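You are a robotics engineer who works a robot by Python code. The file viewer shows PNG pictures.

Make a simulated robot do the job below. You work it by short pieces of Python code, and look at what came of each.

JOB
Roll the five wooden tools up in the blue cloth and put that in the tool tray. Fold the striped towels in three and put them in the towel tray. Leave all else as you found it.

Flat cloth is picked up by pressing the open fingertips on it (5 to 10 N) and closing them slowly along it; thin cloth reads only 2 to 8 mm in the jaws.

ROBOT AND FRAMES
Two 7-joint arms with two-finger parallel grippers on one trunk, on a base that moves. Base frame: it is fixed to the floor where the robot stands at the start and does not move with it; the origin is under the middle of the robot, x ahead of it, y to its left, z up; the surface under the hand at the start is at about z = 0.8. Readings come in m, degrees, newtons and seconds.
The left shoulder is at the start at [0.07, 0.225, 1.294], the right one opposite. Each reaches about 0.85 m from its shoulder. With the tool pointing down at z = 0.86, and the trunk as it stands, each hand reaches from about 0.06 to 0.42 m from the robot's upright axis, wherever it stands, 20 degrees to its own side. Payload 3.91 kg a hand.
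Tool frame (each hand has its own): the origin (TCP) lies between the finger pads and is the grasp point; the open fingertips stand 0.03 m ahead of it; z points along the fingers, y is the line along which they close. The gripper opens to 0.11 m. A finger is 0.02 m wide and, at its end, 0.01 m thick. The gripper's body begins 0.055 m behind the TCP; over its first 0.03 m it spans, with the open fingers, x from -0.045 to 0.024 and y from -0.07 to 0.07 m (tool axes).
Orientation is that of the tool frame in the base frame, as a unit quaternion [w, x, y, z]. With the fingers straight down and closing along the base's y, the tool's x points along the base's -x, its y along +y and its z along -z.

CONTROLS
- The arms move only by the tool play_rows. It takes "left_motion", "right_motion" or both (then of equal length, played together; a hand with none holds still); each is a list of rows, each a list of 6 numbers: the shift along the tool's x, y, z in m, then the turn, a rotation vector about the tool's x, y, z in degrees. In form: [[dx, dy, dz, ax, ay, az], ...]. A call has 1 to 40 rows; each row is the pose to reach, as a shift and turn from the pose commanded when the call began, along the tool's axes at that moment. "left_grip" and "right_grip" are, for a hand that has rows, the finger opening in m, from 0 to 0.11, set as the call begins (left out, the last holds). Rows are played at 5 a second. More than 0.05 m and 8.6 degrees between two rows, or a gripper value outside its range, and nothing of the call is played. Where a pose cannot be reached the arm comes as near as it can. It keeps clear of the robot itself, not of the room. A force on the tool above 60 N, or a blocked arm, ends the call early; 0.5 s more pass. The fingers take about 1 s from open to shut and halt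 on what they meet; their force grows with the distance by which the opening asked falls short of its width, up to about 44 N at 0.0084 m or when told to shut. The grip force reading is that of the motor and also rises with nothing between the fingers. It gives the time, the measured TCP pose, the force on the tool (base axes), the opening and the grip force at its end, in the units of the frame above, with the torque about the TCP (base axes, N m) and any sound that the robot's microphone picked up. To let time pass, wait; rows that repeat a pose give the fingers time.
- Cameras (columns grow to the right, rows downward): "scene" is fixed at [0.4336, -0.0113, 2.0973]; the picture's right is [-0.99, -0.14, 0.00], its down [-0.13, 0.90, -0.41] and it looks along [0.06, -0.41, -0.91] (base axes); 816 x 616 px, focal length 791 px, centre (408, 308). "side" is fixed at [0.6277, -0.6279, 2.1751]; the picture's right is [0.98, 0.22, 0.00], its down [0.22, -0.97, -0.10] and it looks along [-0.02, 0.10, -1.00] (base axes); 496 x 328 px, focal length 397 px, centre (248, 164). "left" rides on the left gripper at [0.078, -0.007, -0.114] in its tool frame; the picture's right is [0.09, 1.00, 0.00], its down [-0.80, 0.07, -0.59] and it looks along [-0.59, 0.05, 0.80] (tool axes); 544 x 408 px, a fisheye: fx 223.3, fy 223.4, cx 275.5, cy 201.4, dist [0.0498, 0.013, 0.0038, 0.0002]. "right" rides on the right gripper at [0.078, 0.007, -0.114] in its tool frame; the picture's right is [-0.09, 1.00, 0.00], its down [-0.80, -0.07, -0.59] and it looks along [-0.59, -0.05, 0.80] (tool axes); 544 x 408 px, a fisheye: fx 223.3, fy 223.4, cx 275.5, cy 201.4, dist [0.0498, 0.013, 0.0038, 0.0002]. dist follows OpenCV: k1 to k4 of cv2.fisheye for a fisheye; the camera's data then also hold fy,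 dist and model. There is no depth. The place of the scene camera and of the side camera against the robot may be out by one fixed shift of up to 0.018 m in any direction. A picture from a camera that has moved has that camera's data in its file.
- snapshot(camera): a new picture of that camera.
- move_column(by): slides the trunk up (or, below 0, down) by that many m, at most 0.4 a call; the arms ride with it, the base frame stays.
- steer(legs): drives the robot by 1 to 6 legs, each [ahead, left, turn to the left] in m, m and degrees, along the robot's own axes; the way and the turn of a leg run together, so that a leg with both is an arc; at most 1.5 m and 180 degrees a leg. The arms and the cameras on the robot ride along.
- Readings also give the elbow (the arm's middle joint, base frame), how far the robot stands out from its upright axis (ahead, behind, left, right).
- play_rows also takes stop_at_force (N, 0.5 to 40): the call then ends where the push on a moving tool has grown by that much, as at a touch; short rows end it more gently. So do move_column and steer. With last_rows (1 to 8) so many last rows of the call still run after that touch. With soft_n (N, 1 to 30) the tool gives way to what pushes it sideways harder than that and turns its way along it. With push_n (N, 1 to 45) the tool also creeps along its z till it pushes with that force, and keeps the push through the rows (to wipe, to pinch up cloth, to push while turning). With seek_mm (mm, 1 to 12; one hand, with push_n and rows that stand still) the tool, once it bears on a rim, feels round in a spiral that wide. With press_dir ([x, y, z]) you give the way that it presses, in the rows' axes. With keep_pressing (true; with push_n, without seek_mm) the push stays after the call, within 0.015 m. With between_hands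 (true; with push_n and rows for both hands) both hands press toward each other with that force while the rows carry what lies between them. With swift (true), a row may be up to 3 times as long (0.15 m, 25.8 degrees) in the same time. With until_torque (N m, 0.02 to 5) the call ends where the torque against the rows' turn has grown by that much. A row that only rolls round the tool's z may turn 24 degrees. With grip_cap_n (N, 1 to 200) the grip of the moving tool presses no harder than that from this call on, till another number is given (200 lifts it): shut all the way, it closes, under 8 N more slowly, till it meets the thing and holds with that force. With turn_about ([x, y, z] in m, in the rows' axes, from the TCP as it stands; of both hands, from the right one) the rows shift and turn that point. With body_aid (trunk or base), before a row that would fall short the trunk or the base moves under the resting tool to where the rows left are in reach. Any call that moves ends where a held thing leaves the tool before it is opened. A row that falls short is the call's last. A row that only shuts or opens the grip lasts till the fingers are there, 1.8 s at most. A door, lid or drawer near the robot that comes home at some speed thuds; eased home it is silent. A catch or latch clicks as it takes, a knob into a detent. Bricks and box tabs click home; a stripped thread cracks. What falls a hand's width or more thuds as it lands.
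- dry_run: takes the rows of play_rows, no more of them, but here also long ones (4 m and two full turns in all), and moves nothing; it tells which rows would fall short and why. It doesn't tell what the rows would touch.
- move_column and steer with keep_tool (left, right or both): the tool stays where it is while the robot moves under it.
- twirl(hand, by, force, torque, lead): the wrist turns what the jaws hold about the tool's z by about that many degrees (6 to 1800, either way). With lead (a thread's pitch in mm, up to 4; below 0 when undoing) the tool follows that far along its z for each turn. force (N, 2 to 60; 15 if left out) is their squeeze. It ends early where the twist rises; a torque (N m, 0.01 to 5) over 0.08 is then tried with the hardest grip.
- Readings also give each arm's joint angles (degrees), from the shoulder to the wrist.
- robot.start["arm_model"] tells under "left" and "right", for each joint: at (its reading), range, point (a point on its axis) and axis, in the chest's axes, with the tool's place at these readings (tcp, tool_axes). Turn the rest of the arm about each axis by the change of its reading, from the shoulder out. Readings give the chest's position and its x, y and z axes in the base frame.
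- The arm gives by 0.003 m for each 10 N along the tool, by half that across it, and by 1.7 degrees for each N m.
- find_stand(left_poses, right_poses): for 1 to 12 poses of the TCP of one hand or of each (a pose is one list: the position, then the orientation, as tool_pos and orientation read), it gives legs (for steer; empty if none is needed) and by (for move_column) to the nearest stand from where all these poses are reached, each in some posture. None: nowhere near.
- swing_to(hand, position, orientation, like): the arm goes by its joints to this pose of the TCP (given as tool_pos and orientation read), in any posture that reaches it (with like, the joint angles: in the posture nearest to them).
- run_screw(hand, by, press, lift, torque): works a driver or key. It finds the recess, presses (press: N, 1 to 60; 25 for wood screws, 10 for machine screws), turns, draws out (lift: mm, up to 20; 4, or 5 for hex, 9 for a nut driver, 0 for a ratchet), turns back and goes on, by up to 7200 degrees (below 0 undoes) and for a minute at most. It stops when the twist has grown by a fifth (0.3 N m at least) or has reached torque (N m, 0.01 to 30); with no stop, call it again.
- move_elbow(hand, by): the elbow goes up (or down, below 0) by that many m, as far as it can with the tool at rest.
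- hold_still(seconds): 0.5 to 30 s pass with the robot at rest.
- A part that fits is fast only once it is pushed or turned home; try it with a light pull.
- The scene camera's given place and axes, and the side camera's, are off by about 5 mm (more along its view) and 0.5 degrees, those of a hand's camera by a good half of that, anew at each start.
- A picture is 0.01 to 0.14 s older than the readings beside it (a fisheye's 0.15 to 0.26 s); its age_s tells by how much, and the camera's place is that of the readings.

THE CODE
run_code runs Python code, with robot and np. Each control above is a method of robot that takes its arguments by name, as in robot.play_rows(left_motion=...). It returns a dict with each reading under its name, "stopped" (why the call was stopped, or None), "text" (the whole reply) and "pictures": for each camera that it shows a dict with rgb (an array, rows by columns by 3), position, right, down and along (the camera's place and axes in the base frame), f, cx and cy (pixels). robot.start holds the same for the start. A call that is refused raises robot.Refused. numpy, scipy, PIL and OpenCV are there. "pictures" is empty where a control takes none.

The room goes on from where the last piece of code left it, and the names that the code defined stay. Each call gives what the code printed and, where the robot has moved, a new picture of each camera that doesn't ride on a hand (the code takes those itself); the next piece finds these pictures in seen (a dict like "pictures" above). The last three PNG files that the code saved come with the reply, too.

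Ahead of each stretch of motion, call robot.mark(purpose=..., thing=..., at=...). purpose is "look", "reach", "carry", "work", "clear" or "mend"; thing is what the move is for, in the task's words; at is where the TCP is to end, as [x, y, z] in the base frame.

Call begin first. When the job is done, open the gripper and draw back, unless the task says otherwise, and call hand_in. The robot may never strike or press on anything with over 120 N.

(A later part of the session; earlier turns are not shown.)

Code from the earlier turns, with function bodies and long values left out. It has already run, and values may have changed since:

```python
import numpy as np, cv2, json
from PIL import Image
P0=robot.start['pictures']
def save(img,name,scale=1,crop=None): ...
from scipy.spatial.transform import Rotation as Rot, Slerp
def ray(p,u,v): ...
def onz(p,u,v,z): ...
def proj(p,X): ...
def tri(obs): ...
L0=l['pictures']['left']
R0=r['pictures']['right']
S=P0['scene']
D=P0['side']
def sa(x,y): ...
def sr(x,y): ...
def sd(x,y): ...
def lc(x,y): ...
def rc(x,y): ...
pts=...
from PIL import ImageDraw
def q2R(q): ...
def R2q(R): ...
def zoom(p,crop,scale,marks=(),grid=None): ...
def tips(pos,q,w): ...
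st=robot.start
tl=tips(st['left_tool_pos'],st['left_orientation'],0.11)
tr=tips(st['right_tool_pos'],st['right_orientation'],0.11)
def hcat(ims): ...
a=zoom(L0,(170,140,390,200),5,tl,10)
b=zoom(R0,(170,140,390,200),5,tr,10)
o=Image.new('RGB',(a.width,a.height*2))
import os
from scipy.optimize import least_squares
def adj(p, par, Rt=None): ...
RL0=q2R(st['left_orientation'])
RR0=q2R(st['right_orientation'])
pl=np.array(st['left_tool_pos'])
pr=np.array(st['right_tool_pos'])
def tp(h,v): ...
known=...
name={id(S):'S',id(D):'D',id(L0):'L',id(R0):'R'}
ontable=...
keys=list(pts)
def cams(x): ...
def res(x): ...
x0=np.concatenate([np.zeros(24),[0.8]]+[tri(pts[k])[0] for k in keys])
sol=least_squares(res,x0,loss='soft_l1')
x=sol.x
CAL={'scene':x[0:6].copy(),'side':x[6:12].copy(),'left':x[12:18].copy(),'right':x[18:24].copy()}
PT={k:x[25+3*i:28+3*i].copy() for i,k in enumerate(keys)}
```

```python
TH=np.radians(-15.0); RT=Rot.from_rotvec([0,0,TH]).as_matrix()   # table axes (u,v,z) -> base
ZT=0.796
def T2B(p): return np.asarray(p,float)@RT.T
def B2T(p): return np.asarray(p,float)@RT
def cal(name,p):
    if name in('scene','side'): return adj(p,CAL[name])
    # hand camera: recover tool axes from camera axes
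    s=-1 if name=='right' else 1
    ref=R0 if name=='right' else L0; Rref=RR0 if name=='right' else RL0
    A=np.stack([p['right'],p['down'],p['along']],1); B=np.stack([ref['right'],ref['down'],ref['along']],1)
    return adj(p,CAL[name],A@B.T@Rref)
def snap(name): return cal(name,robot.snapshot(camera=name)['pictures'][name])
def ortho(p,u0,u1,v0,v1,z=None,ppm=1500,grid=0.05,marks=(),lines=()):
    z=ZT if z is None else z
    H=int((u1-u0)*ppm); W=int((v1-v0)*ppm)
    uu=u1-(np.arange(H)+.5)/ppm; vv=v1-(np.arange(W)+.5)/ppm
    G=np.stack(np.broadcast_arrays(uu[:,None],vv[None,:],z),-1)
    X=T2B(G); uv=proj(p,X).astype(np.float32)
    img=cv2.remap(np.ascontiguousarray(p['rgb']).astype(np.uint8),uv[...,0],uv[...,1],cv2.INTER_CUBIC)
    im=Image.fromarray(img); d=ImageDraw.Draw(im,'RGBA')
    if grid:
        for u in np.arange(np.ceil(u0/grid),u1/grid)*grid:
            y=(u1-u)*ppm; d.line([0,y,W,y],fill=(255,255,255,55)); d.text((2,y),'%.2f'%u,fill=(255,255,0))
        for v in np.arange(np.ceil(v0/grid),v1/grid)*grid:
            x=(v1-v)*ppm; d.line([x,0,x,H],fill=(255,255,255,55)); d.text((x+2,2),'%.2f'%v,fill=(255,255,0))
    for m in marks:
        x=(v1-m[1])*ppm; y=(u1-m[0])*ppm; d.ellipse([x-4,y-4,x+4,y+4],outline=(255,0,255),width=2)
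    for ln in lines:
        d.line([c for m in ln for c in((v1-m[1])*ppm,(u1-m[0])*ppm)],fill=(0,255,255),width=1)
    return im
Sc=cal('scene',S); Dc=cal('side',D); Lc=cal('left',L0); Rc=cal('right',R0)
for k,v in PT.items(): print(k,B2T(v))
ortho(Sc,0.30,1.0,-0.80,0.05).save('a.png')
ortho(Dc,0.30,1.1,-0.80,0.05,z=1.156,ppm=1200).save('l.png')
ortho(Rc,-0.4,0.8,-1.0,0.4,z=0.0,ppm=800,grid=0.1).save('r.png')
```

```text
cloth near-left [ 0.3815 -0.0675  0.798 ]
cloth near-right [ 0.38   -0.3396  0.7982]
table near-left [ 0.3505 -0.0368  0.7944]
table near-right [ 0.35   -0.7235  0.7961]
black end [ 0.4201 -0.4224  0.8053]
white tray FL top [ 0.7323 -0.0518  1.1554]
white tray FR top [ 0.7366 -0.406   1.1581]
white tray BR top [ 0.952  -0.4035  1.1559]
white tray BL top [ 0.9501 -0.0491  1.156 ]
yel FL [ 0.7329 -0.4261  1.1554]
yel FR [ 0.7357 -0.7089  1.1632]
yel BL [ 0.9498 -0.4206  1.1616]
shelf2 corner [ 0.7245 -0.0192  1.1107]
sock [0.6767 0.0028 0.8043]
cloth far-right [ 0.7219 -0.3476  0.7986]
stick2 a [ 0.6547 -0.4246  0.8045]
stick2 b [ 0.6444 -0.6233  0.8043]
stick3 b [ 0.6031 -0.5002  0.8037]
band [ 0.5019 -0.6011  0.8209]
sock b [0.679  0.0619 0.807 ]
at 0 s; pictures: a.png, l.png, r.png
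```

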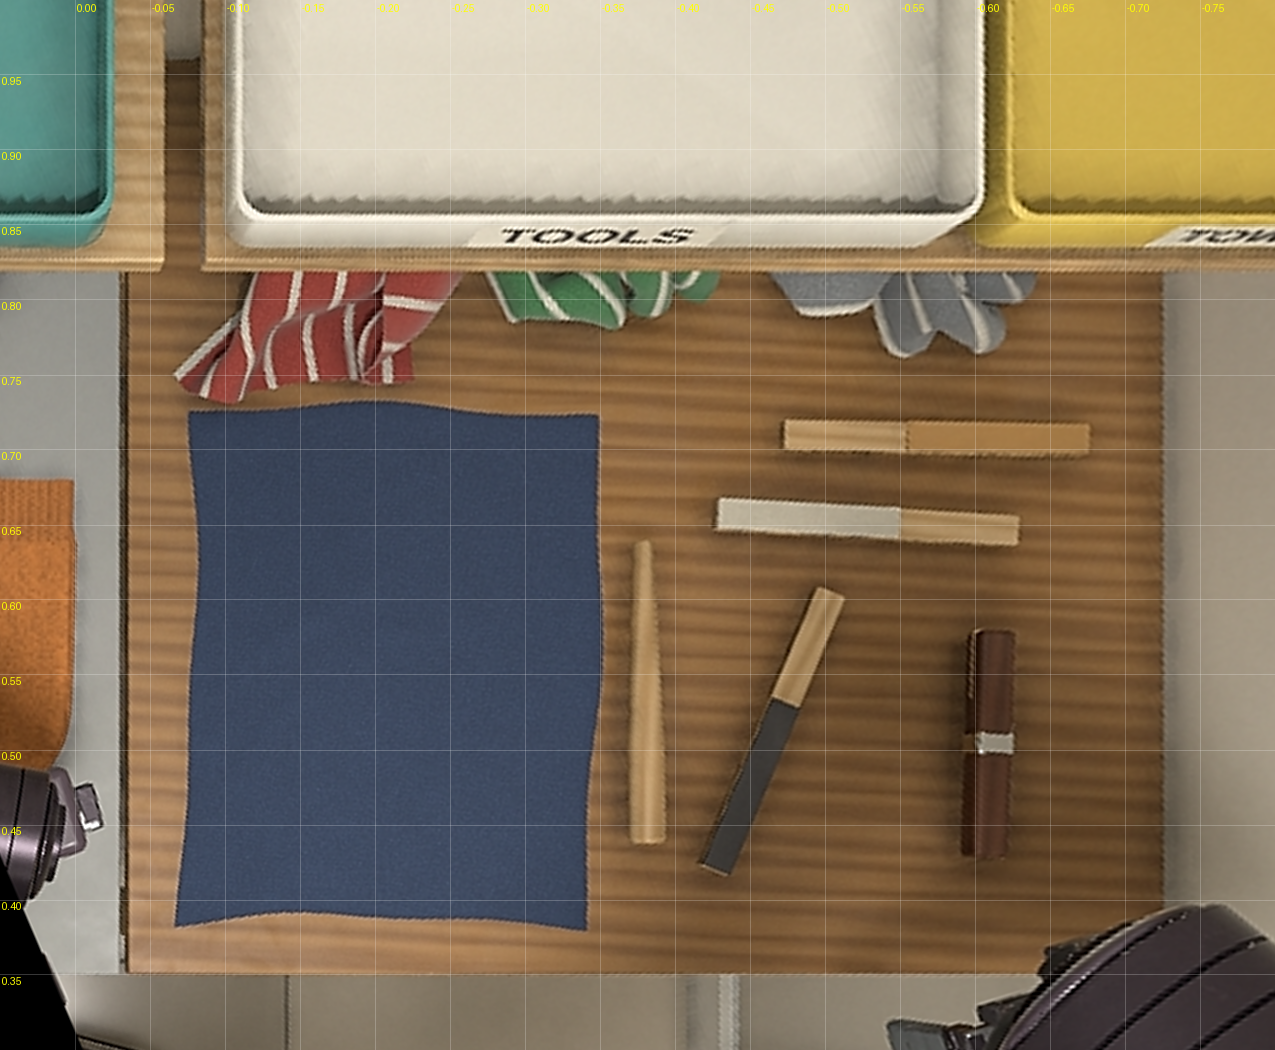

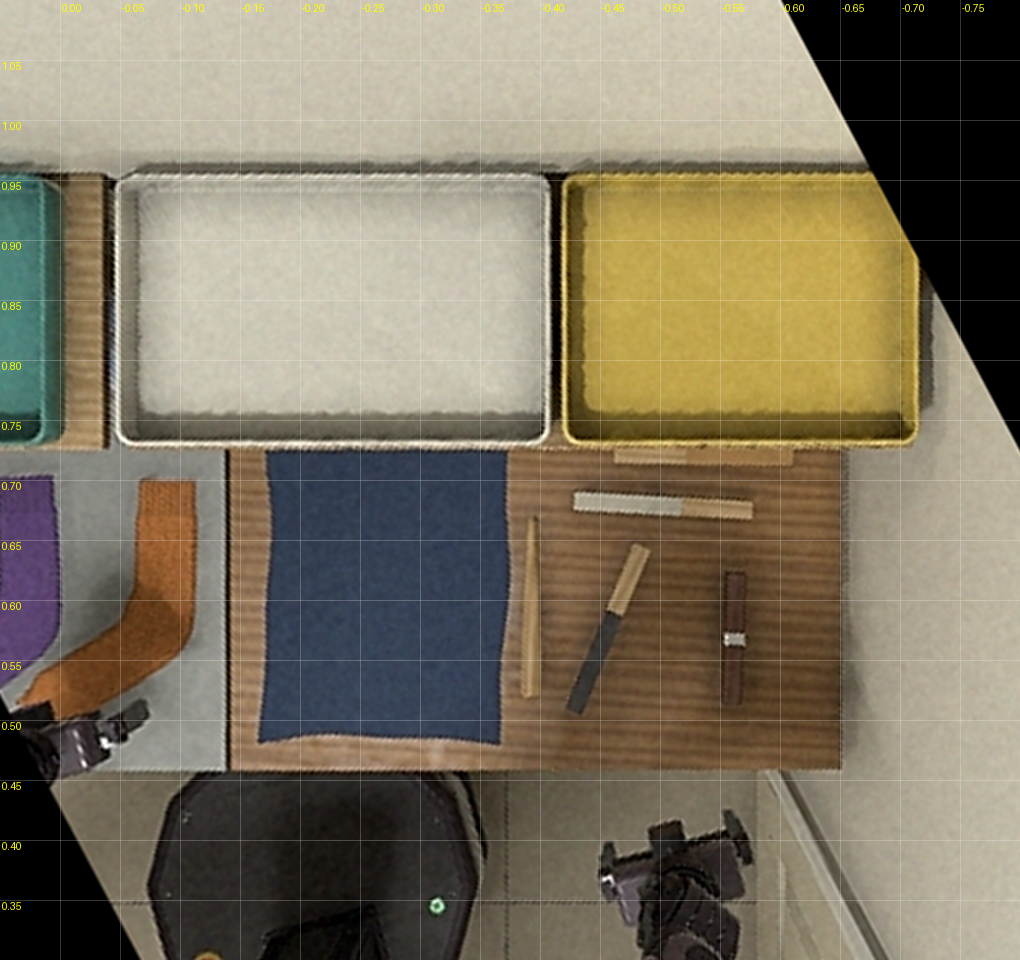

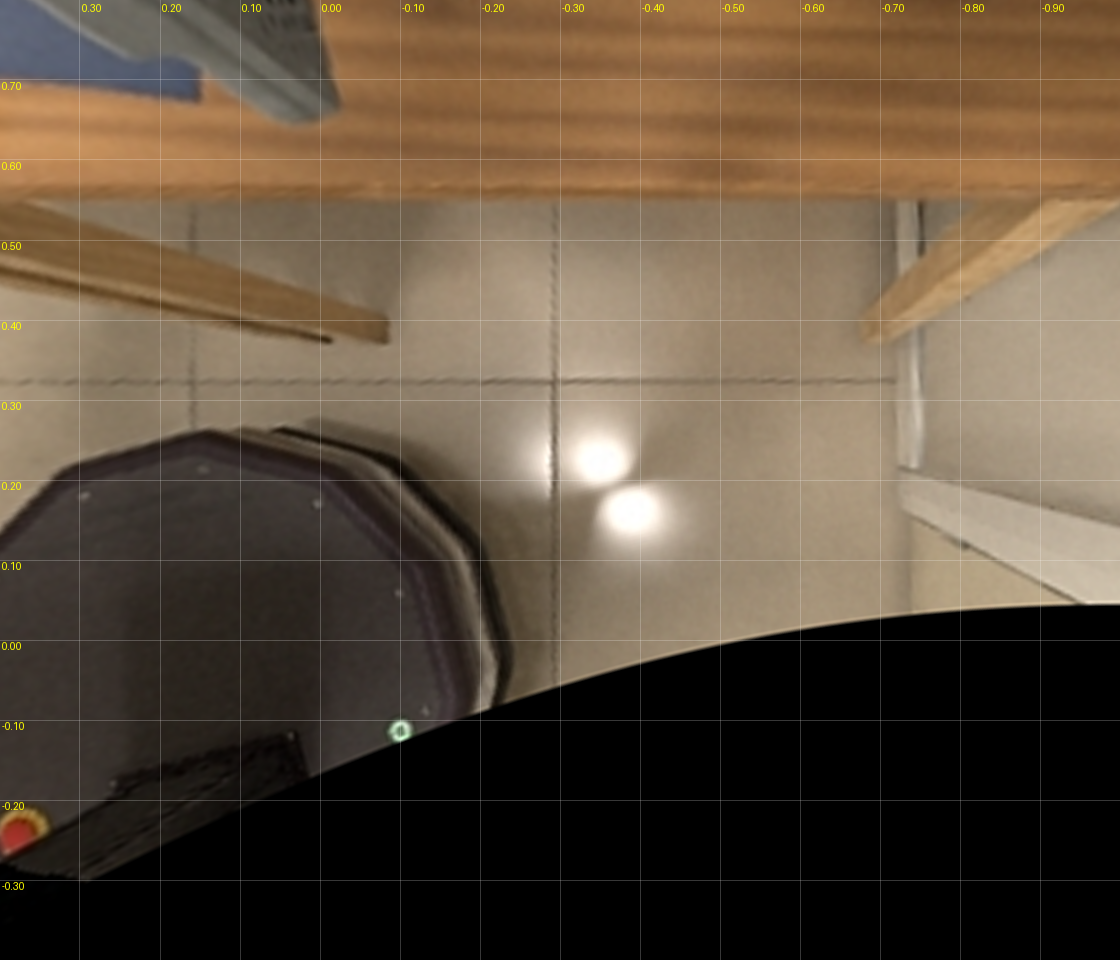

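```python
AM=robot.start['arm_model']
def rotm(a,t):
    K=np.array([[0,-a[2],a[1]],[a[2],0,-a[0]],[-a[1],a[0],0]]); return np.eye(3)+np.sin(t)*K+(1-np.cos(t))*K@K
ARM={}
for h in('left','right'):
    m=AM[h]; ax=np.array(m['axis']); ax/=np.linalg.norm(ax,axis=1)[:,None]
    ARM[h]=dict(at=np.radians(m['at']),lo=np.radians(np.array(m['range'])[:,0]),hi=np.radians(np.array(m['range'])[:,1]),pt=np.array(m['point']),ax=ax,tcp=np.array(m['tcp']),R=np.array(m['tool_axes']).T)
def fk(h,q):
    A=ARM[h]; R=np.eye(3); t=np.zeros(3); P=[];X=[]
    for i in range(7):
        P.append(R@A['pt'][i]+t); X.append(R@A['ax'][i])
        Ri=rotm(A['ax'][i],q[i]-A['at'][i]); ti=A['pt'][i]-Ri@A['pt'][i]
        t=R@ti+t; R=R@Ri
    return R@A['tcp']+t,R@A['R'],np.array(P),np.array(X)
for h in('left','right'):
    p,R,P,X=fk(h,np.zeros(7)); print(h,p);print(R);print(np.hstack([P,X]))
import inspect
print([m for m in dir(robot) if not m.startswith('_')])
for m in ['play_rows','dry_run','steer','move_column','swing_to','find_stand','mark','move_elbow']:
    try: print(m,inspect.signature(getattr(robot,m)))
    except Exception as e: print(m,e)
```

```text
left [ 0.0687  0.2261 -0.8502]
[[-1.      0.      0.0028]
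 [ 0.      1.     -0.0023]
 [-0.0028 -0.0023 -1.    ]]
[[ 0.0661  0.1581  0.      0.     -1.      0.0024]
 [ 0.0661  0.2281 -0.0002  1.      0.      0.003 ]
 [ 0.0664  0.2279 -0.0902 -0.0029  0.0024  1.    ]
 [ 0.0871  0.2274 -0.3001 -0.0001 -1.      0.0024]
 [ 0.0679  0.2267 -0.5852  1.     -0.0001  0.0028]
 [ 0.0682  0.2266 -0.6602 -0.0001 -1.      0.0024]
 [ 0.0683  0.2264 -0.7152 -0.0028  0.0023  1.    ]]
right [ 0.0685 -0.2239 -0.849 ]
[[-1.     -0.0001  0.0029]
 [-0.0001  1.     -0.0023]
 [-0.0029 -0.0023 -1.    ]]
[[ 0.0661 -0.1519  0.0008  0.     -1.      0.0024]
 [ 0.0661 -0.2219  0.001  -1.     -0.     -0.003 ]
 [ 0.0663 -0.2221 -0.089   0.003  -0.0024 -1.    ]
 [ 0.0869 -0.2227 -0.2989  0.0001 -1.      0.0023]
 [ 0.0677 -0.2233 -0.584  -1.     -0.0001 -0.003 ]
 [ 0.0679 -0.2235 -0.659   0.0001 -1.      0.0023]
 [ 0.0681 -0.2236 -0.714   0.0029 -0.0023 -1.    ]]
['Refused', 'start']
play_rows (**given)
dry_run (**given)
steer (**given)
move_column (**given)
swing_to (**given)
find_stand (**given)
mark (**given)
move_elbow (**given)
at 0 s; pictures: none, as the robot has not moved
```

```python
def ik(h,pc,Rc_,q0,iters=60,qref=None,wn=0.0):
    A=ARM[h]; q=np.array(q0,float)
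    for it in range(iters):
        p,R,P,X=fk(h,q)
        e=np.concatenate([pc-p,0.2*Rot.from_matrix(Rc_@R.T).as_rotvec()])
        if np.linalg.norm(e)<2e-4 and (wn==0 or it>10): break
        J=np.vstack([np.cross(X,p-P).T,0.2*X.T])
        free=np.ones(7,bool)
        for _ in range(4):
            Jf=J*free; Ji=Jf.T@np.linalg.inv(Jf@Jf.T+1e-4*np.eye(6)); dq=Ji@e
            if qref is not None and wn and it<iters-10: dq+=((np.eye(7)-Ji@Jf)@(wn*(qref-q)*free))*free
            bad=((q+dq>A['hi'])&(q>=A['hi']-1e-6))|((q+dq<A['lo'])&(q<=A['lo']+1e-6))
            if not (bad&free).any(): break
            free&=~bad
        n=np.abs(dq).max()
        if n>0.3: dq*=0.3/n
        q=np.clip(q+dq,A['lo'],A['hi'])
    p,R,P,X=fk(h,q)
    return q,np.linalg.norm(pc-p),np.degrees(np.linalg.norm(Rot.from_matrix(Rc_@R.T).as_rotvec()))
for d in ([[-0.05,0,0.1,0,0,0]],[[-0.15,0.1,0.1,0,0,0]],[[-0.2,0.25,0.1,0,0,0]],[[-0.12,-0.1,0.1,0,0,0]]):
    r=robot.dry_run(left_motion=d); print(d,{k:v for k,v in r.items() if k!='pictures'})
    pc=pl+RL0@np.array(d[0][:3])-np.array(st['chest position'])
    q,e,a=ik('left',pc,RL0,ARM['left']['at']); print('  mine',np.degrees(q).round(0),round(e,4),round(a,1))
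```

```text
[[-0.05, 0, 0.1, 0, 0, 0]] {'stopped': None, 'text': 'every row is in reach', 'every row is in reach': ''}
  mine [ 21. -12. -34.  72.  16. -97.  20.] 0.0 0.0
[[-0.15, 0.1, 0.1, 0, 0, 0]] {'stopped': None, 'text': 'every row is in reach', 'every row is in reach': ''}
  mine [ 33. -11. -17.  56.  12. -92.   8.] 0.0 0.0
[[-0.2, 0.25, 0.1, 0, 0, 0]] {'stopped': None, 'text': 'every row is in reach', 'every row is in reach': ''}
  mine [ 41.  -2.  -2.  47.   8. -88.  -5.] 0.0 0.0
[[-0.12, -0.1, 0.1, 0, 0, 0]] {'stopped': None, 'text': 'left hand would fall short: row 1 (row 1: joint 2 at its end (1 is at the shoulder); short by 0.029 m and 0.0 degrees; no clear posture reaches the last pose from here; it does with the base 0.0 m ahead and -0.1 to the left; it does with the tool turned by [0.0, -30.0, 0.0] degrees about the base axes; with body_aid the robot looks for a place from which the rows are in reach)', 'left hand would fall short': 'row 1 (row 1: joint 2 at its end (1 is at the shoulder); short by 0.029 m and 0.0 degrees; no clear posture reaches the last pose from here; it does with the base 0.0 m ahead and -0.1 to the left; it does with the tool turned by [0.0, -30.0, 0.0] degrees about the base axes; with body_aid the robot looks for a place from which the rows are in reach)'}
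  mine [ 43. -23. -24.  36. -26. -83.  60.] 0.0249 2.6
at 0 s; pictures: scene, side
```

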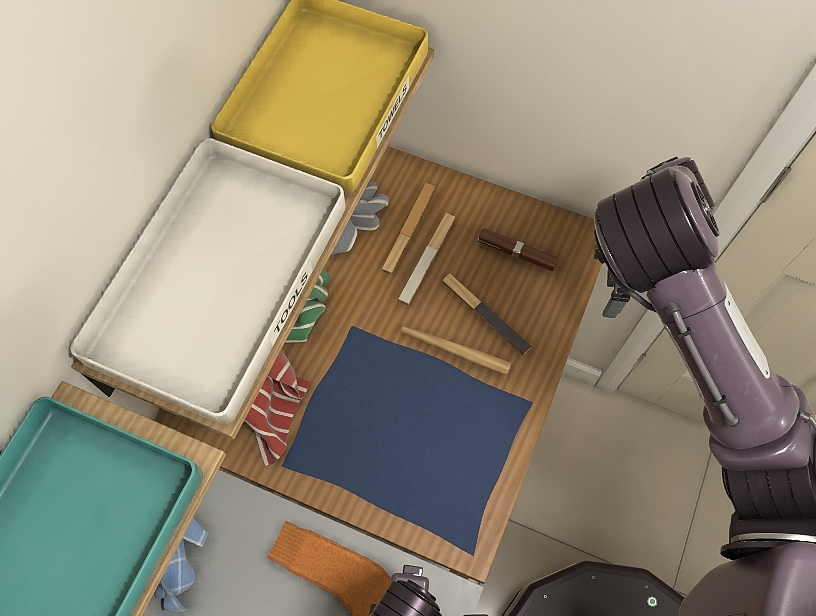

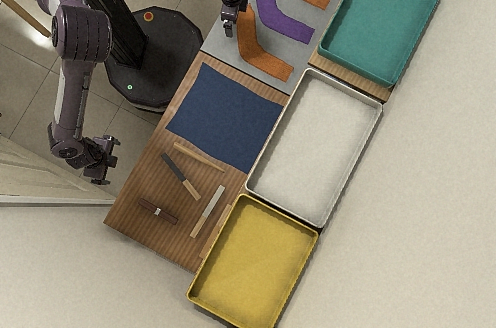

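```python
R_DOWN=np.diag([-1.,1.,-1.])
def ori(yaw=0,fwd=0,side=0):
    """table-frame orientation: tool down, turned by yaw about z, then fingers tilted away from robot (fwd) and to the left (side)"""
    return Rot.from_rotvec([np.radians(side),0,0]).as_matrix()@Rot.from_rotvec([0,-np.radians(fwd),0]).as_matrix()@Rot.from_rotvec([0,0,np.radians(yaw)]).as_matrix()@R_DOWN
print(ori(0,30,0)[:,2],ori(0,0,30)[:,2],ori(90)[:,0],ori(-90)[:,0])
QN=np.radians([20,8,0,70,0,-80,0])
def test(h,stand,zc,p,R,q0=None):
    u0,v0,hd=stand; Rh=Rot.from_rotvec([0,0,np.radians(hd)]).as_matrix(); c=np.array([u0,v0,zc])
    q,e,a=ik(h,Rh.T@(np.array(p)-c),Rh.T@R,QN if q0 is None else q0,iters=80,qref=QN,wn=0.15)
    P=fk(h,q)[2]@Rh.T+c
    return q,e,a,P
poses=[('right','clamp',[0.505,-0.608,0.83],ori(0)),('right','leather',[0.708,-0.573,0.828],ori(90)),('right','place',[0.62,-0.21,0.84],ori(90)),
('right','flap',[0.70,-0.30,0.826],ori(0)),('left','flap',[0.70,-0.12,0.826],ori(0)),
('right','roll0',[0.62,-0.27,0.84],ori(90,-30)),('left','roll0',[0.62,-0.15,0.84],ori(-90,-30)),
('right','roll1',[0.55,-0.27,0.85],ori(90,60)),('left','roll1',[0.55,-0.15,0.85],ori(-90,60)),
('right','tray',[0.82,-0.23,1.16],ori(90,35)),('left','tray',[0.82,-0.23,1.16],ori(-90,35)),
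('right','ytray',[0.82,-0.66,1.15],ori(0,35)),('left','ytray',[0.82,-0.47,1.15],ori(0,35)),
('right','gtowel',[0.80,-0.56,0.83],ori(0,35)),('left','near',[0.39,-0.25,0.826],ori(0)),('right','near',[0.39,-0.5,0.826],ori(0))]
for stand in([0.13,-0.29,0],[0.16,-0.31,0]):
  for zc in(1.294,1.37,1.44):
    print(stand,zc)
    for h,n,p,R in poses:
        q,e,a,P=test(h,stand,zc,p,R)
        print('  ',h[0],n.ljust(8),np.degrees(q).round(0),'FAIL %.3f %.0f'%(e,a) if e>0.002 or a>1 else 'ok','elbow',P[3].round(2))
```

```text
.  1.  0.]
[0.13, -0.29, 0] 1.294
   r clamp    [-10.  -4.  19. 108.  -5. -97. -14.] ok elbow [ 0.16 -0.5   1.  ]
   r leather  [ 32.   8.   8.  55. -48. -86. -53.] ok elbow [ 0.37 -0.56  1.05]
   r place    [ 26. -16. -28.  61. -28. -91. -31.] ok elbow [ 0.34 -0.42  1.05]
   r flap     [ 33. -14. -19.  51.   9. -86.  15.] ok elbow [ 0.37 -0.43  1.06]
   l flap     [ 25.  -3.  -6.  65.   2. -91.   5.] ok elbow [ 0.34 -0.08  1.03]
   r roll0    [  43.  -21.    1.   30.  -24. -106.  -47.] ok elbow [ 0.4  -0.41  1.1 ]
   l roll0    [  30.   -7.   -4.   56.    0. -115.  -82.] FAIL 0.005 1 elbow [ 0.36 -0.1   1.05]
   r roll1    [  67.    8. -133.   98.    8.  -87.   34.] ok elbow [ 0.47 -0.54  1.17]
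   l roll1    [-14.  31. -49. 109.  45. -28. -73.] ok elbow [0.14 0.08 1.03]
   r tray     [ 61. -14. -26.  60. -26. -89. -34.] ok elbow [ 0.46 -0.43  1.17]
   l tray     [ 52.  -6. -14.  75. -33. -94. -42.] ok elbow [ 0.44 -0.1   1.13]
   r ytray    [ 48.   4.  20.  79.  -7. -93. -14.] ok elbow [ 0.43 -0.54  1.11]
   l ytray    [ 77. -23. -38.  33. -44. -73.  87.] FAIL 0.030 2 elbow [ 0.46 -0.19  1.25]
   r gtowel   [ 24.   3.   6.  62.  -6. -51.  -0.] ok elbow [ 0.33 -0.53  1.03]
   l near     [-14.  16. -46. 116.  12. -95.  36.] ok elbow [0.14 0.01 1.01]
   r near     [-37.   2.  -3. 126.   2. -89.   2.] ok elbow [ 0.03 -0.52  1.04]
[0.13, -0.29, 0] 1.37
   r clamp    [-10.  -3.  18.  95.  -8. -85. -10.] ok elbow [ 0.16 -0.51  1.07]
   r leather  [ 36.  12.  -5.  37. -38. -69. -58.] ok elbow [ 0.38 -0.57  1.14]
   r place    [ 30. -15. -33.  44. -23. -76. -32.] ok elbow [ 0.35 -0.43  1.13]
   r flap     [ 40. -17. -15.  26.   7. -69.  15.] ok elbow [ 0.4  -0.42  1.17]
   l flap     [ 28.  -3.  -6.  49.   2. -77.   4.] ok elbow [ 0.36 -0.08  1.12]
   r roll0    [ 43. -21.  -6.  19.   0. -92. -69.] FAIL 0.019 1 elbow [ 0.4  -0.4   1.18]
   l roll0    [ 39.  -5.   3.  29. -29. -99. -57.] ok elbow [ 0.4  -0.09  1.15]
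   r roll1    [  4.   6. -72.  74.  60. -26. -66.] ok elbow [ 0.22 -0.53  1.07]
   l roll1    [-10.  27. -53.  93.  44. -20. -63.] ok elbow [0.16 0.06 1.1 ]
   r tray     [ 56. -10. -34.  59. -24. -81. -32.] ok elbow [ 0.45 -0.45  1.22]
   l tray     [ 47.  -1. -20.  74. -32. -85. -38.] ok elbow [ 0.43 -0.08  1.18]
   r ytray    [ 41.   3.  22.  78. -10. -85. -12.] ok elbow [ 0.41 -0.54  1.16]
   l ytray    [ 65. -23. -41.  37. -18. -73.  64.] FAIL 0.025 2 elbow [ 0.45 -0.19  1.27]
   r gtowel   [ 28.   3.   4.  43.  -5. -37.  -1.] ok elbow [ 0.36 -0.53  1.12]
   l near     [-16.  12. -45. 102.  19. -83.  28.] ok elbow [ 0.13 -0.01  1.08]
   r near     [-35.   2.  -3. 112.   1. -78.   3.] ok elbow [ 0.04 -0.52  1.11]
[0.13, -0.29, 0] 1.44
   r clamp    [ -7.   1.  16.  80. -10. -73.  -7.] ok elbow [ 0.18 -0.52  1.14]
   r leather  [ 50.   5.   5.   2.   0. -51. -97.] FAIL 0.009 1 elbow [ 0.44 -0.54  1.26]
   r place    [ 40. -23. -31.  12.  -8. -57. -46.] FAIL 0.002 0 elbow [ 0.38 -0.39  1.24]
   r flap     [ 39. -16. -17.  19.   1. -59.  22.] FAIL 0.032 2 elbow [ 0.39 -0.43  1.23]
   l flap     [ 44.  -5.  -4.  11.   1. -55.   5.] ok elbow [ 0.42 -0.09  1.24]
   r roll0    [ 38. -20.  -7.  19.   0. -86. -71.] FAIL 0.055 4 elbow [ 0.39 -0.41  1.23]
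   l roll0    [ 39.  -7.  -3.  19.   0. -87. -83.] FAIL 0.021 1 elbow [ 0.4  -0.1   1.22]
   r roll1    [  7.   0. -75.  53.  56. -21. -51.] ok elbow [ 0.24 -0.49  1.14]
   l roll1    [ -0.  24. -66.  73.  47. -17. -49.] ok elbow [0.21 0.05 1.16]
   r tray     [ 52.  -8. -40.  55. -19. -73. -31.] ok elbow [ 0.44 -0.46  1.27]
   l tray     [ 43.   3. -28.  71. -28. -75. -35.] ok elbow [ 0.42 -0.05  1.23]
   r ytray    [ 36.   4.  22.  73. -13. -75. -10.] ok elbow [ 0.39 -0.54  1.21]
   l ytray    [ 62. -23. -46.  31. -14. -66.  64.] FAIL 0.033 2 elbow [ 0.44 -0.19  1.32]
   r gtowel   [ 37.   2.  11.  19.  -2. -21. -10.] FAIL 0.017 0 elbow [ 0.39 -0.53  1.21]
   l near     [-17.   5. -39.  88.  21. -71.  20.] ok elbow [ 0.13 -0.05  1.15]
   r near     [-30.   1.  -3.  97.   0. -68.   3.] ok elbow [ 0.06 -0.52  1.17]
[0.16, -0.31, 0] 1.294
   r clamp    [-17.  -5.  16. 113.  -4. -96. -12.] ok elbow [ 0.16 -0.51  1.  ]
   r leather  [ 25.   4.  11.  66. -49. -91. -53.] ok elbow [ 0.37 -0.56  1.03]
   r place    [ 22. -16. -31.  65. -27. -92. -28.] ok elbow [ 0.35 -0.44  1.04]
   r flap     [ 27. -14. -24.  58.  10. -88.  17.] ok elbow [ 0.38 -0.45  1.05]
   l flap     [ 18.  -1.  -5.  75.   2. -93.   3.] ok elbow [ 0.34 -0.09  1.02]
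   r roll0    [  34.  -23.   -4.   43.  -19. -110.  -50.] ok elbow [ 0.4  -0.41  1.08]
   l roll0    [  20.   -3.   -9.   69.   11. -115.  -91.] FAIL 0.015 4 elbow [ 0.35 -0.1   1.02]
   r roll1    [  64.    5. -130.   98.   -1.  -91.   41.] ok elbow [ 0.49 -0.54  1.15]
   l roll1    [-22.  33. -45. 113.  45. -24. -73.] ok elbow [0.14 0.07 1.05]
   r tray     [ 58. -15. -29.  66. -26. -93. -32.] ok elbow [ 0.48 -0.45  1.16]
   l tray     [ 46.  -7. -11.  85. -33. -99. -46.] ok elbow [ 0.45 -0.12  1.1 ]
   r ytray    [ 43.   2.  19.  89.  -5. -97. -14.] ok elbow [ 0.44 -0.55  1.09]
   l ytray    [ 72. -23. -36.  41. -40. -81.  82.] FAIL 0.002 1 elbow [ 0.49 -0.21  1.23]
   r gtowel   [ 17.   1.   4.  72.  -4. -54.   1.] ok elbow [ 0.33 -0.54  1.01]
   l near     [-19.  22. -47. 121.  13. -93.  38.] ok elbow [0.15 0.02 1.02]
   r near     [-43.   8.  -9. 129.   4. -86.   8.] ok elbow [ 0.04 -0.57  1.06]
[0.16, -0.31, 0] 1.37
   r clamp    [-16.  -4.  16. 100.  -7. -84.  -9.] ok elbow [ 0.16 -0.52  1.08]
   r leather  [ 27.  11.  -3.  50. -44. -73. -50.] ok elbow [ 0.38 -0.59  1.12]
   r place    [ 26. -15. -37.  49. -23. -78. -29.] ok elbow [ 0.37 -0.44  1.12]
   r flap     [ 31. -17. -20.  38.  10. -73.  16.] ok elbow [ 0.39 -0.44  1.14]
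   l flap     [ 20.  -2.  -4.  60.   1. -80.   3.] ok elbow [ 0.35 -0.09  1.1 ]
   r roll0    [ 49. -23.  -4.   7.  -0. -86. -66.] ok elbow [ 0.45 -0.41  1.2 ]
   l roll0    [  29.   -6.    8.   45.  -36. -106.  -54.] ok elbow [ 0.39 -0.11  1.12]
   r roll1    [  1.   3. -74.  73.  64. -24. -68.] ok elbow [ 0.24 -0.53  1.07]
   l roll1    [-16.  30. -50.  97.  44. -17. -64.] ok elbow [0.16 0.06 1.11]
   r tray     [ 52. -11. -36.  65. -24. -85. -29.] ok elbow [ 0.47 -0.47  1.21]
   l tray     [ 40.  -1. -16.  84. -34. -89. -39.] ok elbow [ 0.43 -0.09  1.15]
   r ytray    [ 35.   0.  21.  87.  -8. -88. -13.] ok elbow [ 0.42 -0.54  1.14]
   l ytray    [ 59. -23. -42.  46.  -4. -79.  51.] ok elbow [ 0.47 -0.21  1.24]
   r gtowel   [ 20.   2.   2.  55.  -4. -40.   1.] ok elbow [ 0.35 -0.54  1.1 ]
   l near     [-21.  17. -45. 107.  19. -81.  28.] ok elbow [ 0.14 -0.01  1.09]
   r near     [-39.   6.  -9. 115.   4. -75.   7.] ok elbow [ 0.05 -0.56  1.13]
[0.16, -0.31, 0] 1.44
   r clamp    [-13.  -1.  14.  86.  -9. -73.  -6.] ok elbow [ 0.18 -0.53  1.14]
   r leather  [ 34.  10. -11.  28. -28. -58. -62.] ok elbow [ 0.41 -0.58  1.21]
   r place    [ 33. -22. -37.  23. -11. -61. -39.] ok elbow [ 0.39 -0.41  1.22]
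   r flap     [ 37. -17. -20.  19.   1. -59.  25.] FAIL 0.019 1 elbow [ 0.41 -0.44  1.23]
   l flap     [ 27.  -2.  -4.  38.   1. -66.   3.] ok elbow [ 0.38 -0.1   1.18]
   r roll0    [ 36. -22.  -9.  20.   0. -85. -68.] FAIL 0.043 3 elbow [ 0.41 -0.42  1.23]
   l roll0    [ 41.  -4.  -3.  13. -15. -84. -71.] ok elbow [ 0.44 -0.1   1.23]
   r roll1    [  4.  -3. -77.  51.  60. -20. -52.] ok elbow [ 0.25 -0.5   1.14]
   l roll1    [ -5.  28. -64.  77.  48. -14. -50.] ok elbow [0.21 0.04 1.17]
   r tray     [ 49.  -8. -43.  62. -19. -77. -28.] ok elbow [ 0.46 -0.48  1.26]
   l tray     [ 37.   6. -24.  81. -32. -79. -35.] ok elbow [ 0.42 -0.06  1.21]
   r ytray    [ 30.   0.  22.  83. -12. -79. -10.] ok elbow [ 0.39 -0.54  1.19]
   l ytray    [ 56. -23. -47.  39.  -2. -70.  52.] ok elbow [ 0.46 -0.21  1.3 ]
   r gtowel   [ 31.   2.   2.  27.  -3. -23.  -1.] ok elbow [ 0.4  -0.55  1.19]
   l near     [-22.   8. -39.  92.  21. -69.  19.] ok elbow [ 0.13 -0.05  1.16]
   r near     [-34.   4.  -8. 100.   4. -66.   5.] ok elbow [ 0.07 -0.55  1.18]
at 0 s; pictures: none, as the robot has not moved
```

```python
ST=dict(robot.start); CMD={}
def meas(h): return B2T(ST[h+'_tool_pos']), RT.T@q2R(ST[h+'_orientation'])
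def sync(hs=('left','right')):
    for h in hs: CMD[h]=meas(h)
sync()
def upd(r,show=True):
    for k,v in r.items():
        if k!='pictures': ST[k]=v
    if show: report(r)
def report(r=None):
    if r is not None and r.get('stopped'): print('STOPPED:',r['stopped'])
    for h in('left','right'):
        p,R=meas(h)
        print(h[0],'p',p.round(4),'z',R[:,2].round(2),'y',R[:,1].round(2),'F',B2T(ST[h+'_ft_force']).round(1),'w',ST[h+'_gripper_width'],'gf',ST[h+'_finger_force'],'q',np.round(ST[h+'_joint angles']).astype(int),'elb',B2T(ST[h+'_elbow']).round(2))
    print('t',ST['time_s'],'chest',B2T(ST['chest position']).round(3))
    if r is not None:
        known={'stopped','text','pictures','time_s','trunk travel left (down, up)','robot x, y, heading','stands out','chest position','chest axes'}
        for k,v in r.items():
            if k not in known and not any(k==h+s for h in('left','right') for s in('_tool_pos','_orientation','_ft_force','_moment','_gripper_width','_finger_force','_joint angles','_elbow')): print('  ',k,':',v)
def dense(start,wps,blend=0.5,n=60):
    P=[start]+[(np.array(w[0],float),w[1]) for w in wps]
    V=[]; prev=None
    for p,R in P:
        q=Rot.from_matrix(R).as_quat()
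        if prev is not None and q@prev<0: q=-q
        prev=q; V.append(np.concatenate([p,q]))
    V=np.array(V); K=len(V)-1
    bl=[blend]*(K+1) if np.isscalar(blend) else [0]+list(blend)+[0]
    out=[]
    for s in np.linspace(0,K,K*n+1):
        i=int(round(s)); b=bl[i] if 0<i<K else 0
        if b>0 and abs(s-i)<b:
            t=(s-i+b)/(2*b); a=V[i]+(V[i-1]-V[i])*b; c=V[i]+(V[i+1]-V[i])*b
            out.append((1-t)**2*a+2*t*(1-t)*V[i]+t*t*c)
        else:
            j=min(int(s),K-1); out.append(V[j]+(V[j+1]-V[j])*(s-j))
    out=np.array(out); out[:,3:]/=np.linalg.norm(out[:,3:],axis=1)[:,None]
    return out
def plan(left=None,right=None,v=0.04,w=8.0,blend=0.5,ease=(1.5,2.0),hold=0,nmin=1):
    W={h:x for h,x in(('left',left),('right',right)) if x is not None}
    Dn={h:dense(CMD[h],W[h],blend) for h in W}
    M=max(len(d) for d in Dn.values())
    for h in Dn:
        d=Dn[h]
        if len(d)!=M:
            s=np.linspace(0,len(d)-1,M); d=np.stack([np.interp(s,np.arange(len(d)),d[:,k]) for k in range(7)],1); Dn[h]=d
    c=np.zeros(M-1)
    for d in Dn.values():
        c=np.maximum(c,np.linalg.norm(np.diff(d[:,:3],axis=0),axis=1)/v)
        c=np.maximum(c,np.degrees(2*np.linalg.norm(np.diff(d[:,3:],axis=0),axis=1))/w)
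    cs=np.concatenate([[0],np.cumsum(c+1e-9)]); L=cs[-1]
    N=max(nmin,1)
    while True:
        k=np.arange(N)+0.5
        sp=np.minimum(1,np.minimum((k+0.25)/max(ease[0],1e-3),(N-k+0.1)/max(ease[1],1e-3)))
        if sp.sum()>=L-1e-6: break
        N+=1
    tt=np.cumsum(sp)/sp.sum()*L; idx=np.interp(tt,cs,np.arange(M))
    out={}
    for h,d in Dn.items():
        e=np.stack([np.interp(idx,np.arange(M),d[:,k]) for k in range(7)],1)
        out[h]=[(r[:3],Rot.from_quat(r[3:]).as_matrix()) for r in e]
        out[h]+=[out[h][-1]]*hold
    return out
def torows(h,poses):
    p0,R0_=CMD[h]
    return [[float(x) for x in np.concatenate([R0_.T@(p-p0),np.degrees(Rot.from_matrix(R0_.T@R).as_rotvec())]).round(5)] for p,R in poses]
def boxd(p,lo,hi):
    d=np.maximum(np.maximum(np.array(lo)-p,p-np.array(hi)),0); return np.linalg.norm(d,axis=-1)
def hand_pts(p,R,w):
    L=[[x,s*(w/2+t),0.03] for x in(-0.01,0.01) for s in(-1,1) for t in(0,0.01)]
    B=[[x,y,z] for x in(-0.045,0.024) for y in(-0.072,0,0.072) for z in(-0.055,-0.085,-0.115)]
    C=[[x,y,z] for x in(0.07,0.098) for y in(-0.03,0.03) for z in(-0.10,-0.14)]
    return p+np.array(L)@R.T, p+np.array(B+C)@R.T
def check(pl_,grips={},verbose=True):
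    c=B2T(ST['chest position']); Ax=RT.T@np.array(ST['chest axes']).T
    for h,poses in pl_.items():
        q=np.radians(ST[h+'_joint angles']); w=grips.get(h,ST[h+'_gripper_width']); m=dict(shelf=9,wall=9,back=9,body_z=9,tip_z=9,err=0)
        for p,R in poses:
            q,e,a=ik(h,Ax.T@(p-c),Ax.T@R,q,iters=25); P=fk(h,q)[2]@Ax.T+c
            sph=[(P[3],0.06),(P[4],0.048),(P[5],0.048),(P[6],0.045),((P[3]+P[4])/2,0.05),((P[5]+P[4])/2,0.045)]
            tip,body=hand_pts(p,R,w)
            lo,hi=[0.722,-0.75,1.088],[0.97,0.8,1.158]
            m['shelf']=min(m['shelf'],min(boxd(x,lo,hi)-r for x,r in sph),boxd(body,lo,hi).min(),boxd(tip,lo,hi).min())
            m['wall']=min(m['wall'],min(x[1]-r for x,r in sph)+0.73,body[:,1].min()+0.73)
            m['back']=min(m['back'],0.96-max(body[:,0].max(),tip[:,0].max()))
            m['body_z']=min(m['body_z'],body[:,2].min()-ZT,min(x[2]-r for x,r in sph)-ZT); m['tip_z']=min(m['tip_z'],tip[:,2].min()-ZT); m['err']=max(m['err'],e)
        if verbose: print(' check',h,len(poses),'rows',{k:round(float(x),3) for k,x in m.items()},'q_end',np.degrees(q).round(0))
def dry(pl_):
    r=robot.dry_run(**{h+'_motion':torows(h,p) for h,p in pl_.items()}); return r['text']
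def go(pl_,lg=None,rg=None,show=True,force=False,**kw):
    if not force:
        t=dry(pl_)
        if 'every row is in reach' not in t: raise RuntimeError(t)
    a={h+'_motion':torows(h,p) for h,p in pl_.items()}
    if lg is not None: a['left_grip']=lg
    if rg is not None: a['right_grip']=rg
    r=robot.play_rows(**a,**kw); upd(r,show)
    for h,p in pl_.items(): CMD[h]=p[-1]
    if r['stopped'] or 'push_n' in kw: sync(list(pl_))
    return r
def still(hs,n): return {h:[CMD[h]]*n for h in hs}
def mark(purpose,thing,at): robot.mark(purpose=purpose,thing=thing,at=[float(x) for x in T2B(at).round(4)])
# left hand to its waiting place (robot frame 0.40,0.36,0.96), right hand to (0.46,-0.228,0.94)
pL=plan(left=[(B2T([0.42,0.36,0.95]),RT.T@R_DOWN)],v=0.045)
check(pL); print(dry(pL))
q,e,a,P=test('right',[0,0,0],1.294,[0.47,-0.228,0.92],ori(90)); print(np.degrees(q),e,a,P)
q,e,a,P=test('right',[0,0,0],1.294,[0.47,-0.228,0.90],ori(60)); print(np.degrees(q),e,a,P)
```

```text
check left 11 rows {'shelf': 0.229, 'wall': 0.746, 'back': 0.467, 'body_z': 0.138, 'tip_z': 0.124, 'err': 0.004} q_end [   3.    1.   21.  112.   -0. -115.  -21.]
left hand would fall short: row 2, 3, 4, 5, 6, 7, 8, 9, 10, 11 (row 2: joint 6 at its end (1 is at the shoulder); short by 0.031 m and 0.0 degrees; another posture of the arm reaches the last pose; with body_aid the robot looks for a place from which the rows are in reach)
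[  10.648   -10.7577   15.1704  101.2449  -35.1087 -112.969   -70.2918] 0.00010650256872539892 0.04459778548393752 [[ 0.0661 -0.1519  1.2948]
 [ 0.066  -0.2219  1.295 ]
 [ 0.0826 -0.2053  1.2081]
 [ 0.1404 -0.1718  1.008 ]
 [ 0.4051 -0.2511  1.0806]
 [ 0.4701 -0.2278  1.1099]
 [ 0.47   -0.2279  1.0549]]
[   8.0357   -6.5756   10.3323  100.0182  -25.0307 -108.6435  -45.4834] 7.925630837773019e-05 0.03049440458244517 [[ 0.0661 -0.1519  1.2948]
 [ 0.066  -0.2219  1.295 ]
 [ 0.0788 -0.2118  1.2065]
 [ 0.128  -0.1919  1.0023]
 [ 0.4013 -0.2457  1.0659]
 [ 0.4701 -0.2279  1.09  ]
 [ 0.47   -0.2279  1.035 ]]
at 0 s; pictures: scene, side
```

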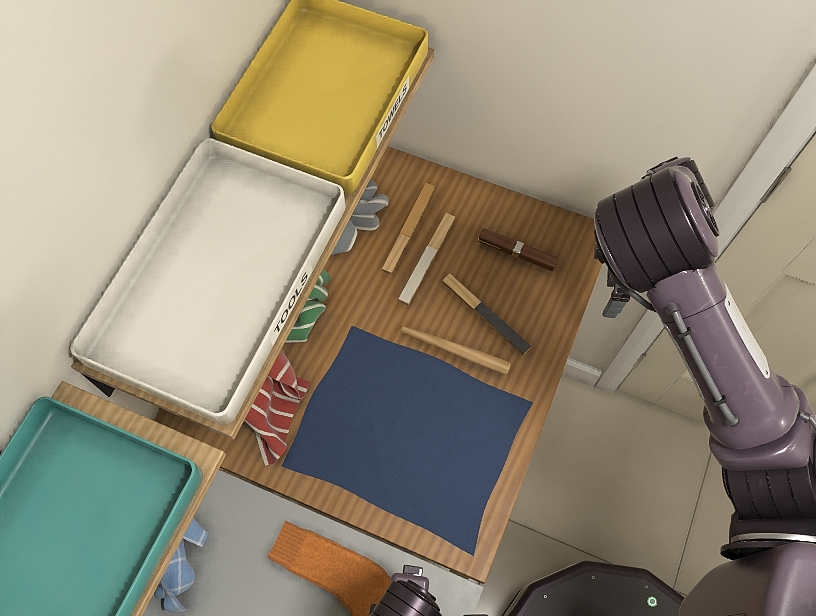

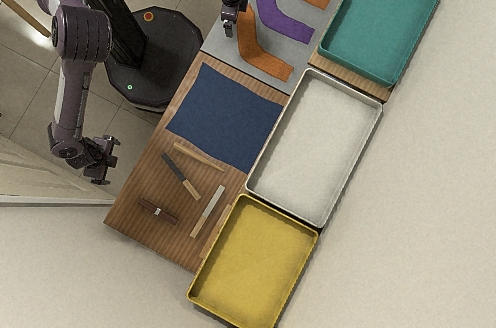

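```python
pL=plan(left=[(B2T([0.46,0.10,0.945]),RT.T@ori(0,15)),(B2T([0.45,0.35,0.93]),RT.T@ori(0,25))],v=0.047)
check(pL); print(dry(pL))
mark('reach','blue cloth',B2T([0.45,0.35,0.93]))
go(pL)
q,e,a,P=test('right',[0,0,0],1.294,[0.48,-0.228,0.90],ori(75,8)); print(np.degrees(q),e,a)
mark('reach','wooden tool (white stick)',B2T([0.48,-0.228,0.90]))
try:
    r=robot.swing_to(hand='right',position=[0.48,-0.228,0.90],orientation=[float(x) for x in R2q(ori(75,8))],like=[float(x) for x in np.degrees(q)])
    upd(r); sync(['right']); print(r['stands out'])
except robot.Refused as ex: print('refused',ex)
```

```text
check left 10 rows {'shelf': 0.23, 'wall': 0.748, 'back': 0.466, 'body_z': 0.138, 'tip_z': 0.103, 'err': 0.0} q_end [ -1. -15.  27. 118.   8. -88. -39.]
left hand would fall short: row 9 (row 9: the arm would meet the robot's body; short by 0.029 m and 1.0 degrees; another posture of the arm reaches the last pose; with body_aid the robot looks for a place from which the rows are in reach)
Traceback (most recent call last):
  File "code11", line 5, in <module>
    go(pL)
    ~~^^^^
  File "code10", line 95, in go
    if 'every row is in reach' not in t: raise RuntimeError(t)
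                                         ^^^^^^^^^^^^^^^^^^^^^
RuntimeError: left hand would fall short: row 9 (row 9: the arm would meet the robot's body; short by 0.029 m and 1.0 degrees; another posture of the arm reaches the last pose; with body_aid the robot looks for a place from which the rows are in reach)
at 0 s; pictures: scene, side
```

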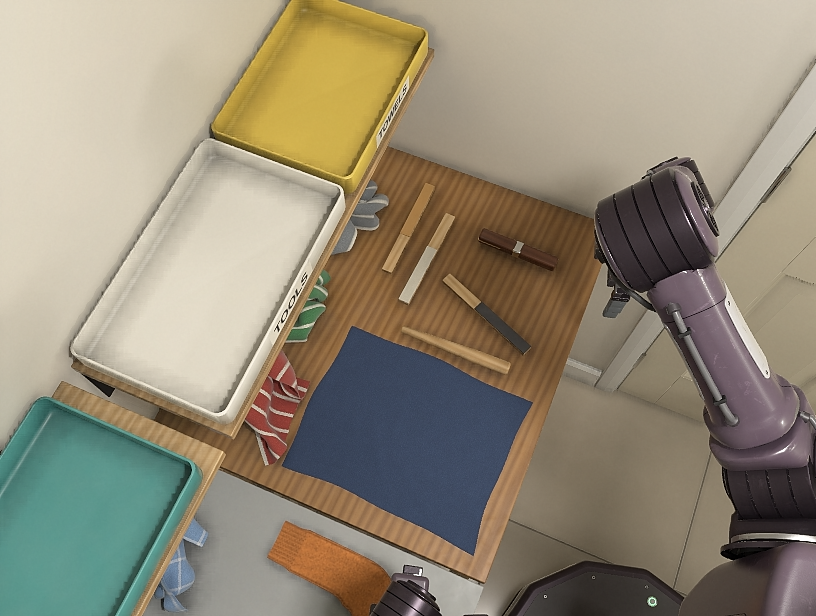

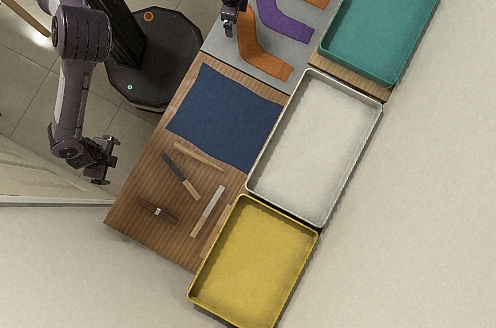

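```python
pL=plan(left=[(B2T([0.49,0.10,0.94]),RT.T@ori(0,10)),(B2T([0.50,0.34,0.91]),RT.T@ori(0,15))],v=0.047)
check(pL); print(dry(pL))
mark('reach','blue cloth',B2T([0.50,0.34,0.91]))
go(pL)
q,e,a,P=test('right',[0,0,0],1.294,[0.48,-0.228,0.90],ori(75,8)); print(np.degrees(q),e,a)
mark('reach','wooden tool (white stick)',B2T([0.48,-0.228,0.90]))
try:
    r=robot.swing_to(hand='right',position=[0.48,-0.228,0.90],orientation=[float(x) for x in R2q(ori(75,8))],like=[float(x) for x in np.degrees(q)])
    upd(r); sync(['right']); print(r['stands out'])
except robot.Refused as ex: print('refused',ex)
```

```text
check left 10 rows {'shelf': 0.224, 'wall': 0.748, 'back': 0.46, 'body_z': 0.14, 'tip_z': 0.082, 'err': 0.0} q_end [  7.  -2.  18. 103.   8. -94. -25.]
every row is in reach
STOPPED: stopped in row 2 (left hand): the arm was blocked (arm near the robot's body); the commanded pose is now the measured one
l p [0.438  0.0755 0.9596] z [-0.    0.01 -1.  ] y [-0.26  0.97  0.01] F [0.3 2.1 1.3] w 0.11 gf 0.0 q [  20   -7  -41   95   17 -115   25] elb [0.13 0.22 1.02]
r p [ 0.3378 -0.5204  1.001 ] z [-0.  0. -1.] y [-0.26  0.97  0.  ] F [-0.7 -0.7  0.6] w 0.11 gf 0.0 q [135  29 109 113  36  21 125] elb [ 0.34 -0.31  1.47]
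t 0.8 chest [ 0.005 -0.003  1.294]
   left joints allow a turn about the tool's z of : [220.0, -150.0]
   stops so far : 1
   stopped in row 2 (left hand) : the arm was blocked (arm near the robot's body); the commanded pose is now the measured one
[   5.9089   -6.9449   12.2383  102.5235  -34.6149 -101.1015  -53.3815] 9.6436824630157e-05 0.04166690893238198
l p [0.4378 0.0768 0.9594] z [ 0.    0.01 -1.  ] y [-0.26  0.97  0.01] F [-2.8  1.7  2.6] w 0.11 gf 0.0 q [  20   -7  -41   95   17 -115   26] elb [0.13 0.22 1.02]
r p [ 0.5228 -0.0967  0.8996] z [ 0.13  0.04 -0.99] y [-0.99  0.   -0.13] F [ 1.7 -0.3 -0.7] w 0.11 gf 0.1 q [   5   -8   12  104  -35 -102  -53] elb [ 0.16 -0.15  1.  ]
t 9.6 chest [0.004 0.    1.294]
   stops so far : 1
[0.55, 0.26, 0.28, 0.33]
at 10 s; pictures: scene, side
```

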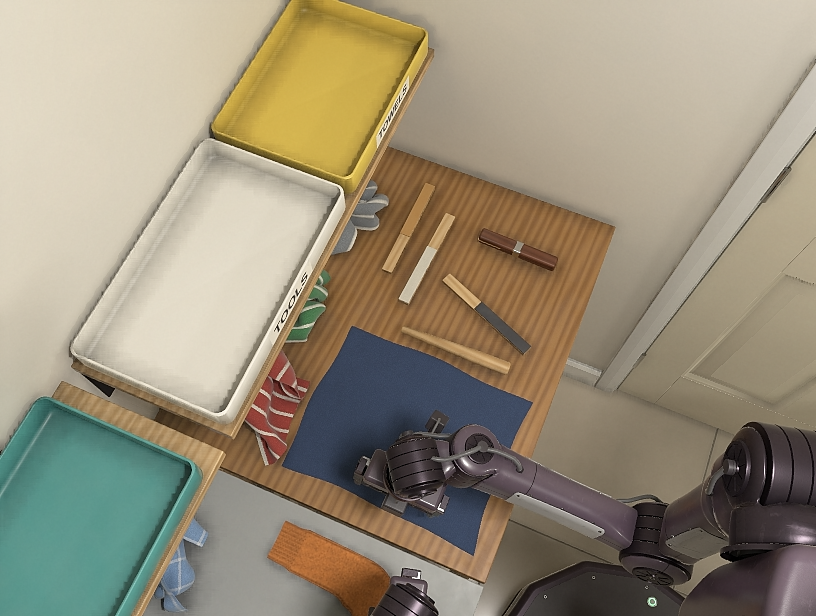

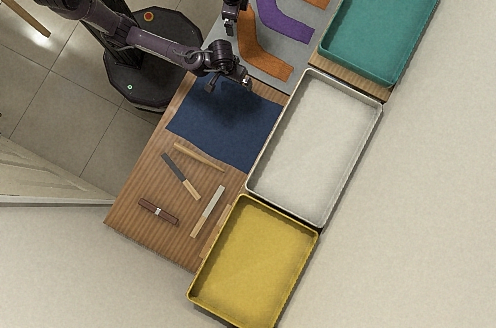

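```python
def go(pl_,lg=None,rg=None,show=True,force=False,okstop=False,**kw):
    if not force:
        t=dry(pl_)
        if 'every row is in reach' not in t: raise RuntimeError(t)
    a={h+'_motion':torows(h,p) for h,p in pl_.items()}
    if lg is not None: a['left_grip']=lg
    if rg is not None: a['right_grip']=rg
    r=robot.play_rows(**a,**kw); upd(r,show or bool(r['stopped']))
    for h,p in pl_.items(): CMD[h]=p[-1]
    if r['stopped'] or 'push_n' in kw: sync(list(pl_))
    if r['stopped'] and not okstop: raise RuntimeError(r['stopped'])
    return r
QO=np.radians([15,22,-15,85,0,-85,0])
q,e,a=ik('left',np.array([0.48,0.34,0.91-1.294]),ori(0,15),QO,iters=80,qref=QO,wn=0.3); print(np.degrees(q),e,a,fk('left',q)[2][3])
mark('reach','blue cloth',B2T([0.48,0.34,0.91]))
r=robot.swing_to(hand='left',position=[0.48,0.34,0.91],orientation=[float(x) for x in R2q(ori(0,15))],like=[float(x) for x in np.degrees(q)])
upd(r); sync(['left']); print(r['stands out'],r['robot x, y, heading'])
def leg_to(u,v,hd):
    x,y,h0=ST['robot x, y, heading']; tgt=T2B([u,v,0]); th=np.radians(hd-15-h0)
    d=Rot.from_rotvec([0,0,-np.radians(h0)-th/2]).as_matrix()@(tgt-[x,y,0])/np.sinc(th/2/np.pi)
    return [float(d[0]),float(d[1]),float(np.degrees(th))]
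lg_=leg_to(0.13,-0.295,0); print(lg_)
if not r['stopped']:
    mark('reach','wooden tool (white stick)',[0.61,-0.523,0.90])
    r=robot.steer(legs=[lg_]); upd(r); sync(); print(r['stands out'],r['robot x, y, heading'],B2T(list(r['robot x, y, heading'][:2])+[0]))
```

```text
[  4.1243  -3.9264  20.2515 106.2343  -0.6589 -94.7835 -19.9882] 1.6890397789097184e-06 0.0012637862867208723 [ 0.1073  0.2138 -0.2977]
Traceback (most recent call last):
  File "code13", line 17, in <module>
    r=robot.swing_to(hand='left',position=[0.48,0.34,0.91],orientation=[float(x) for x in R2q(ori(0,15))],like=[float(x) for x in np.degrees(q)])
Refused: it found no way there; nothing moved
at 10 s; pictures: scene, side
```

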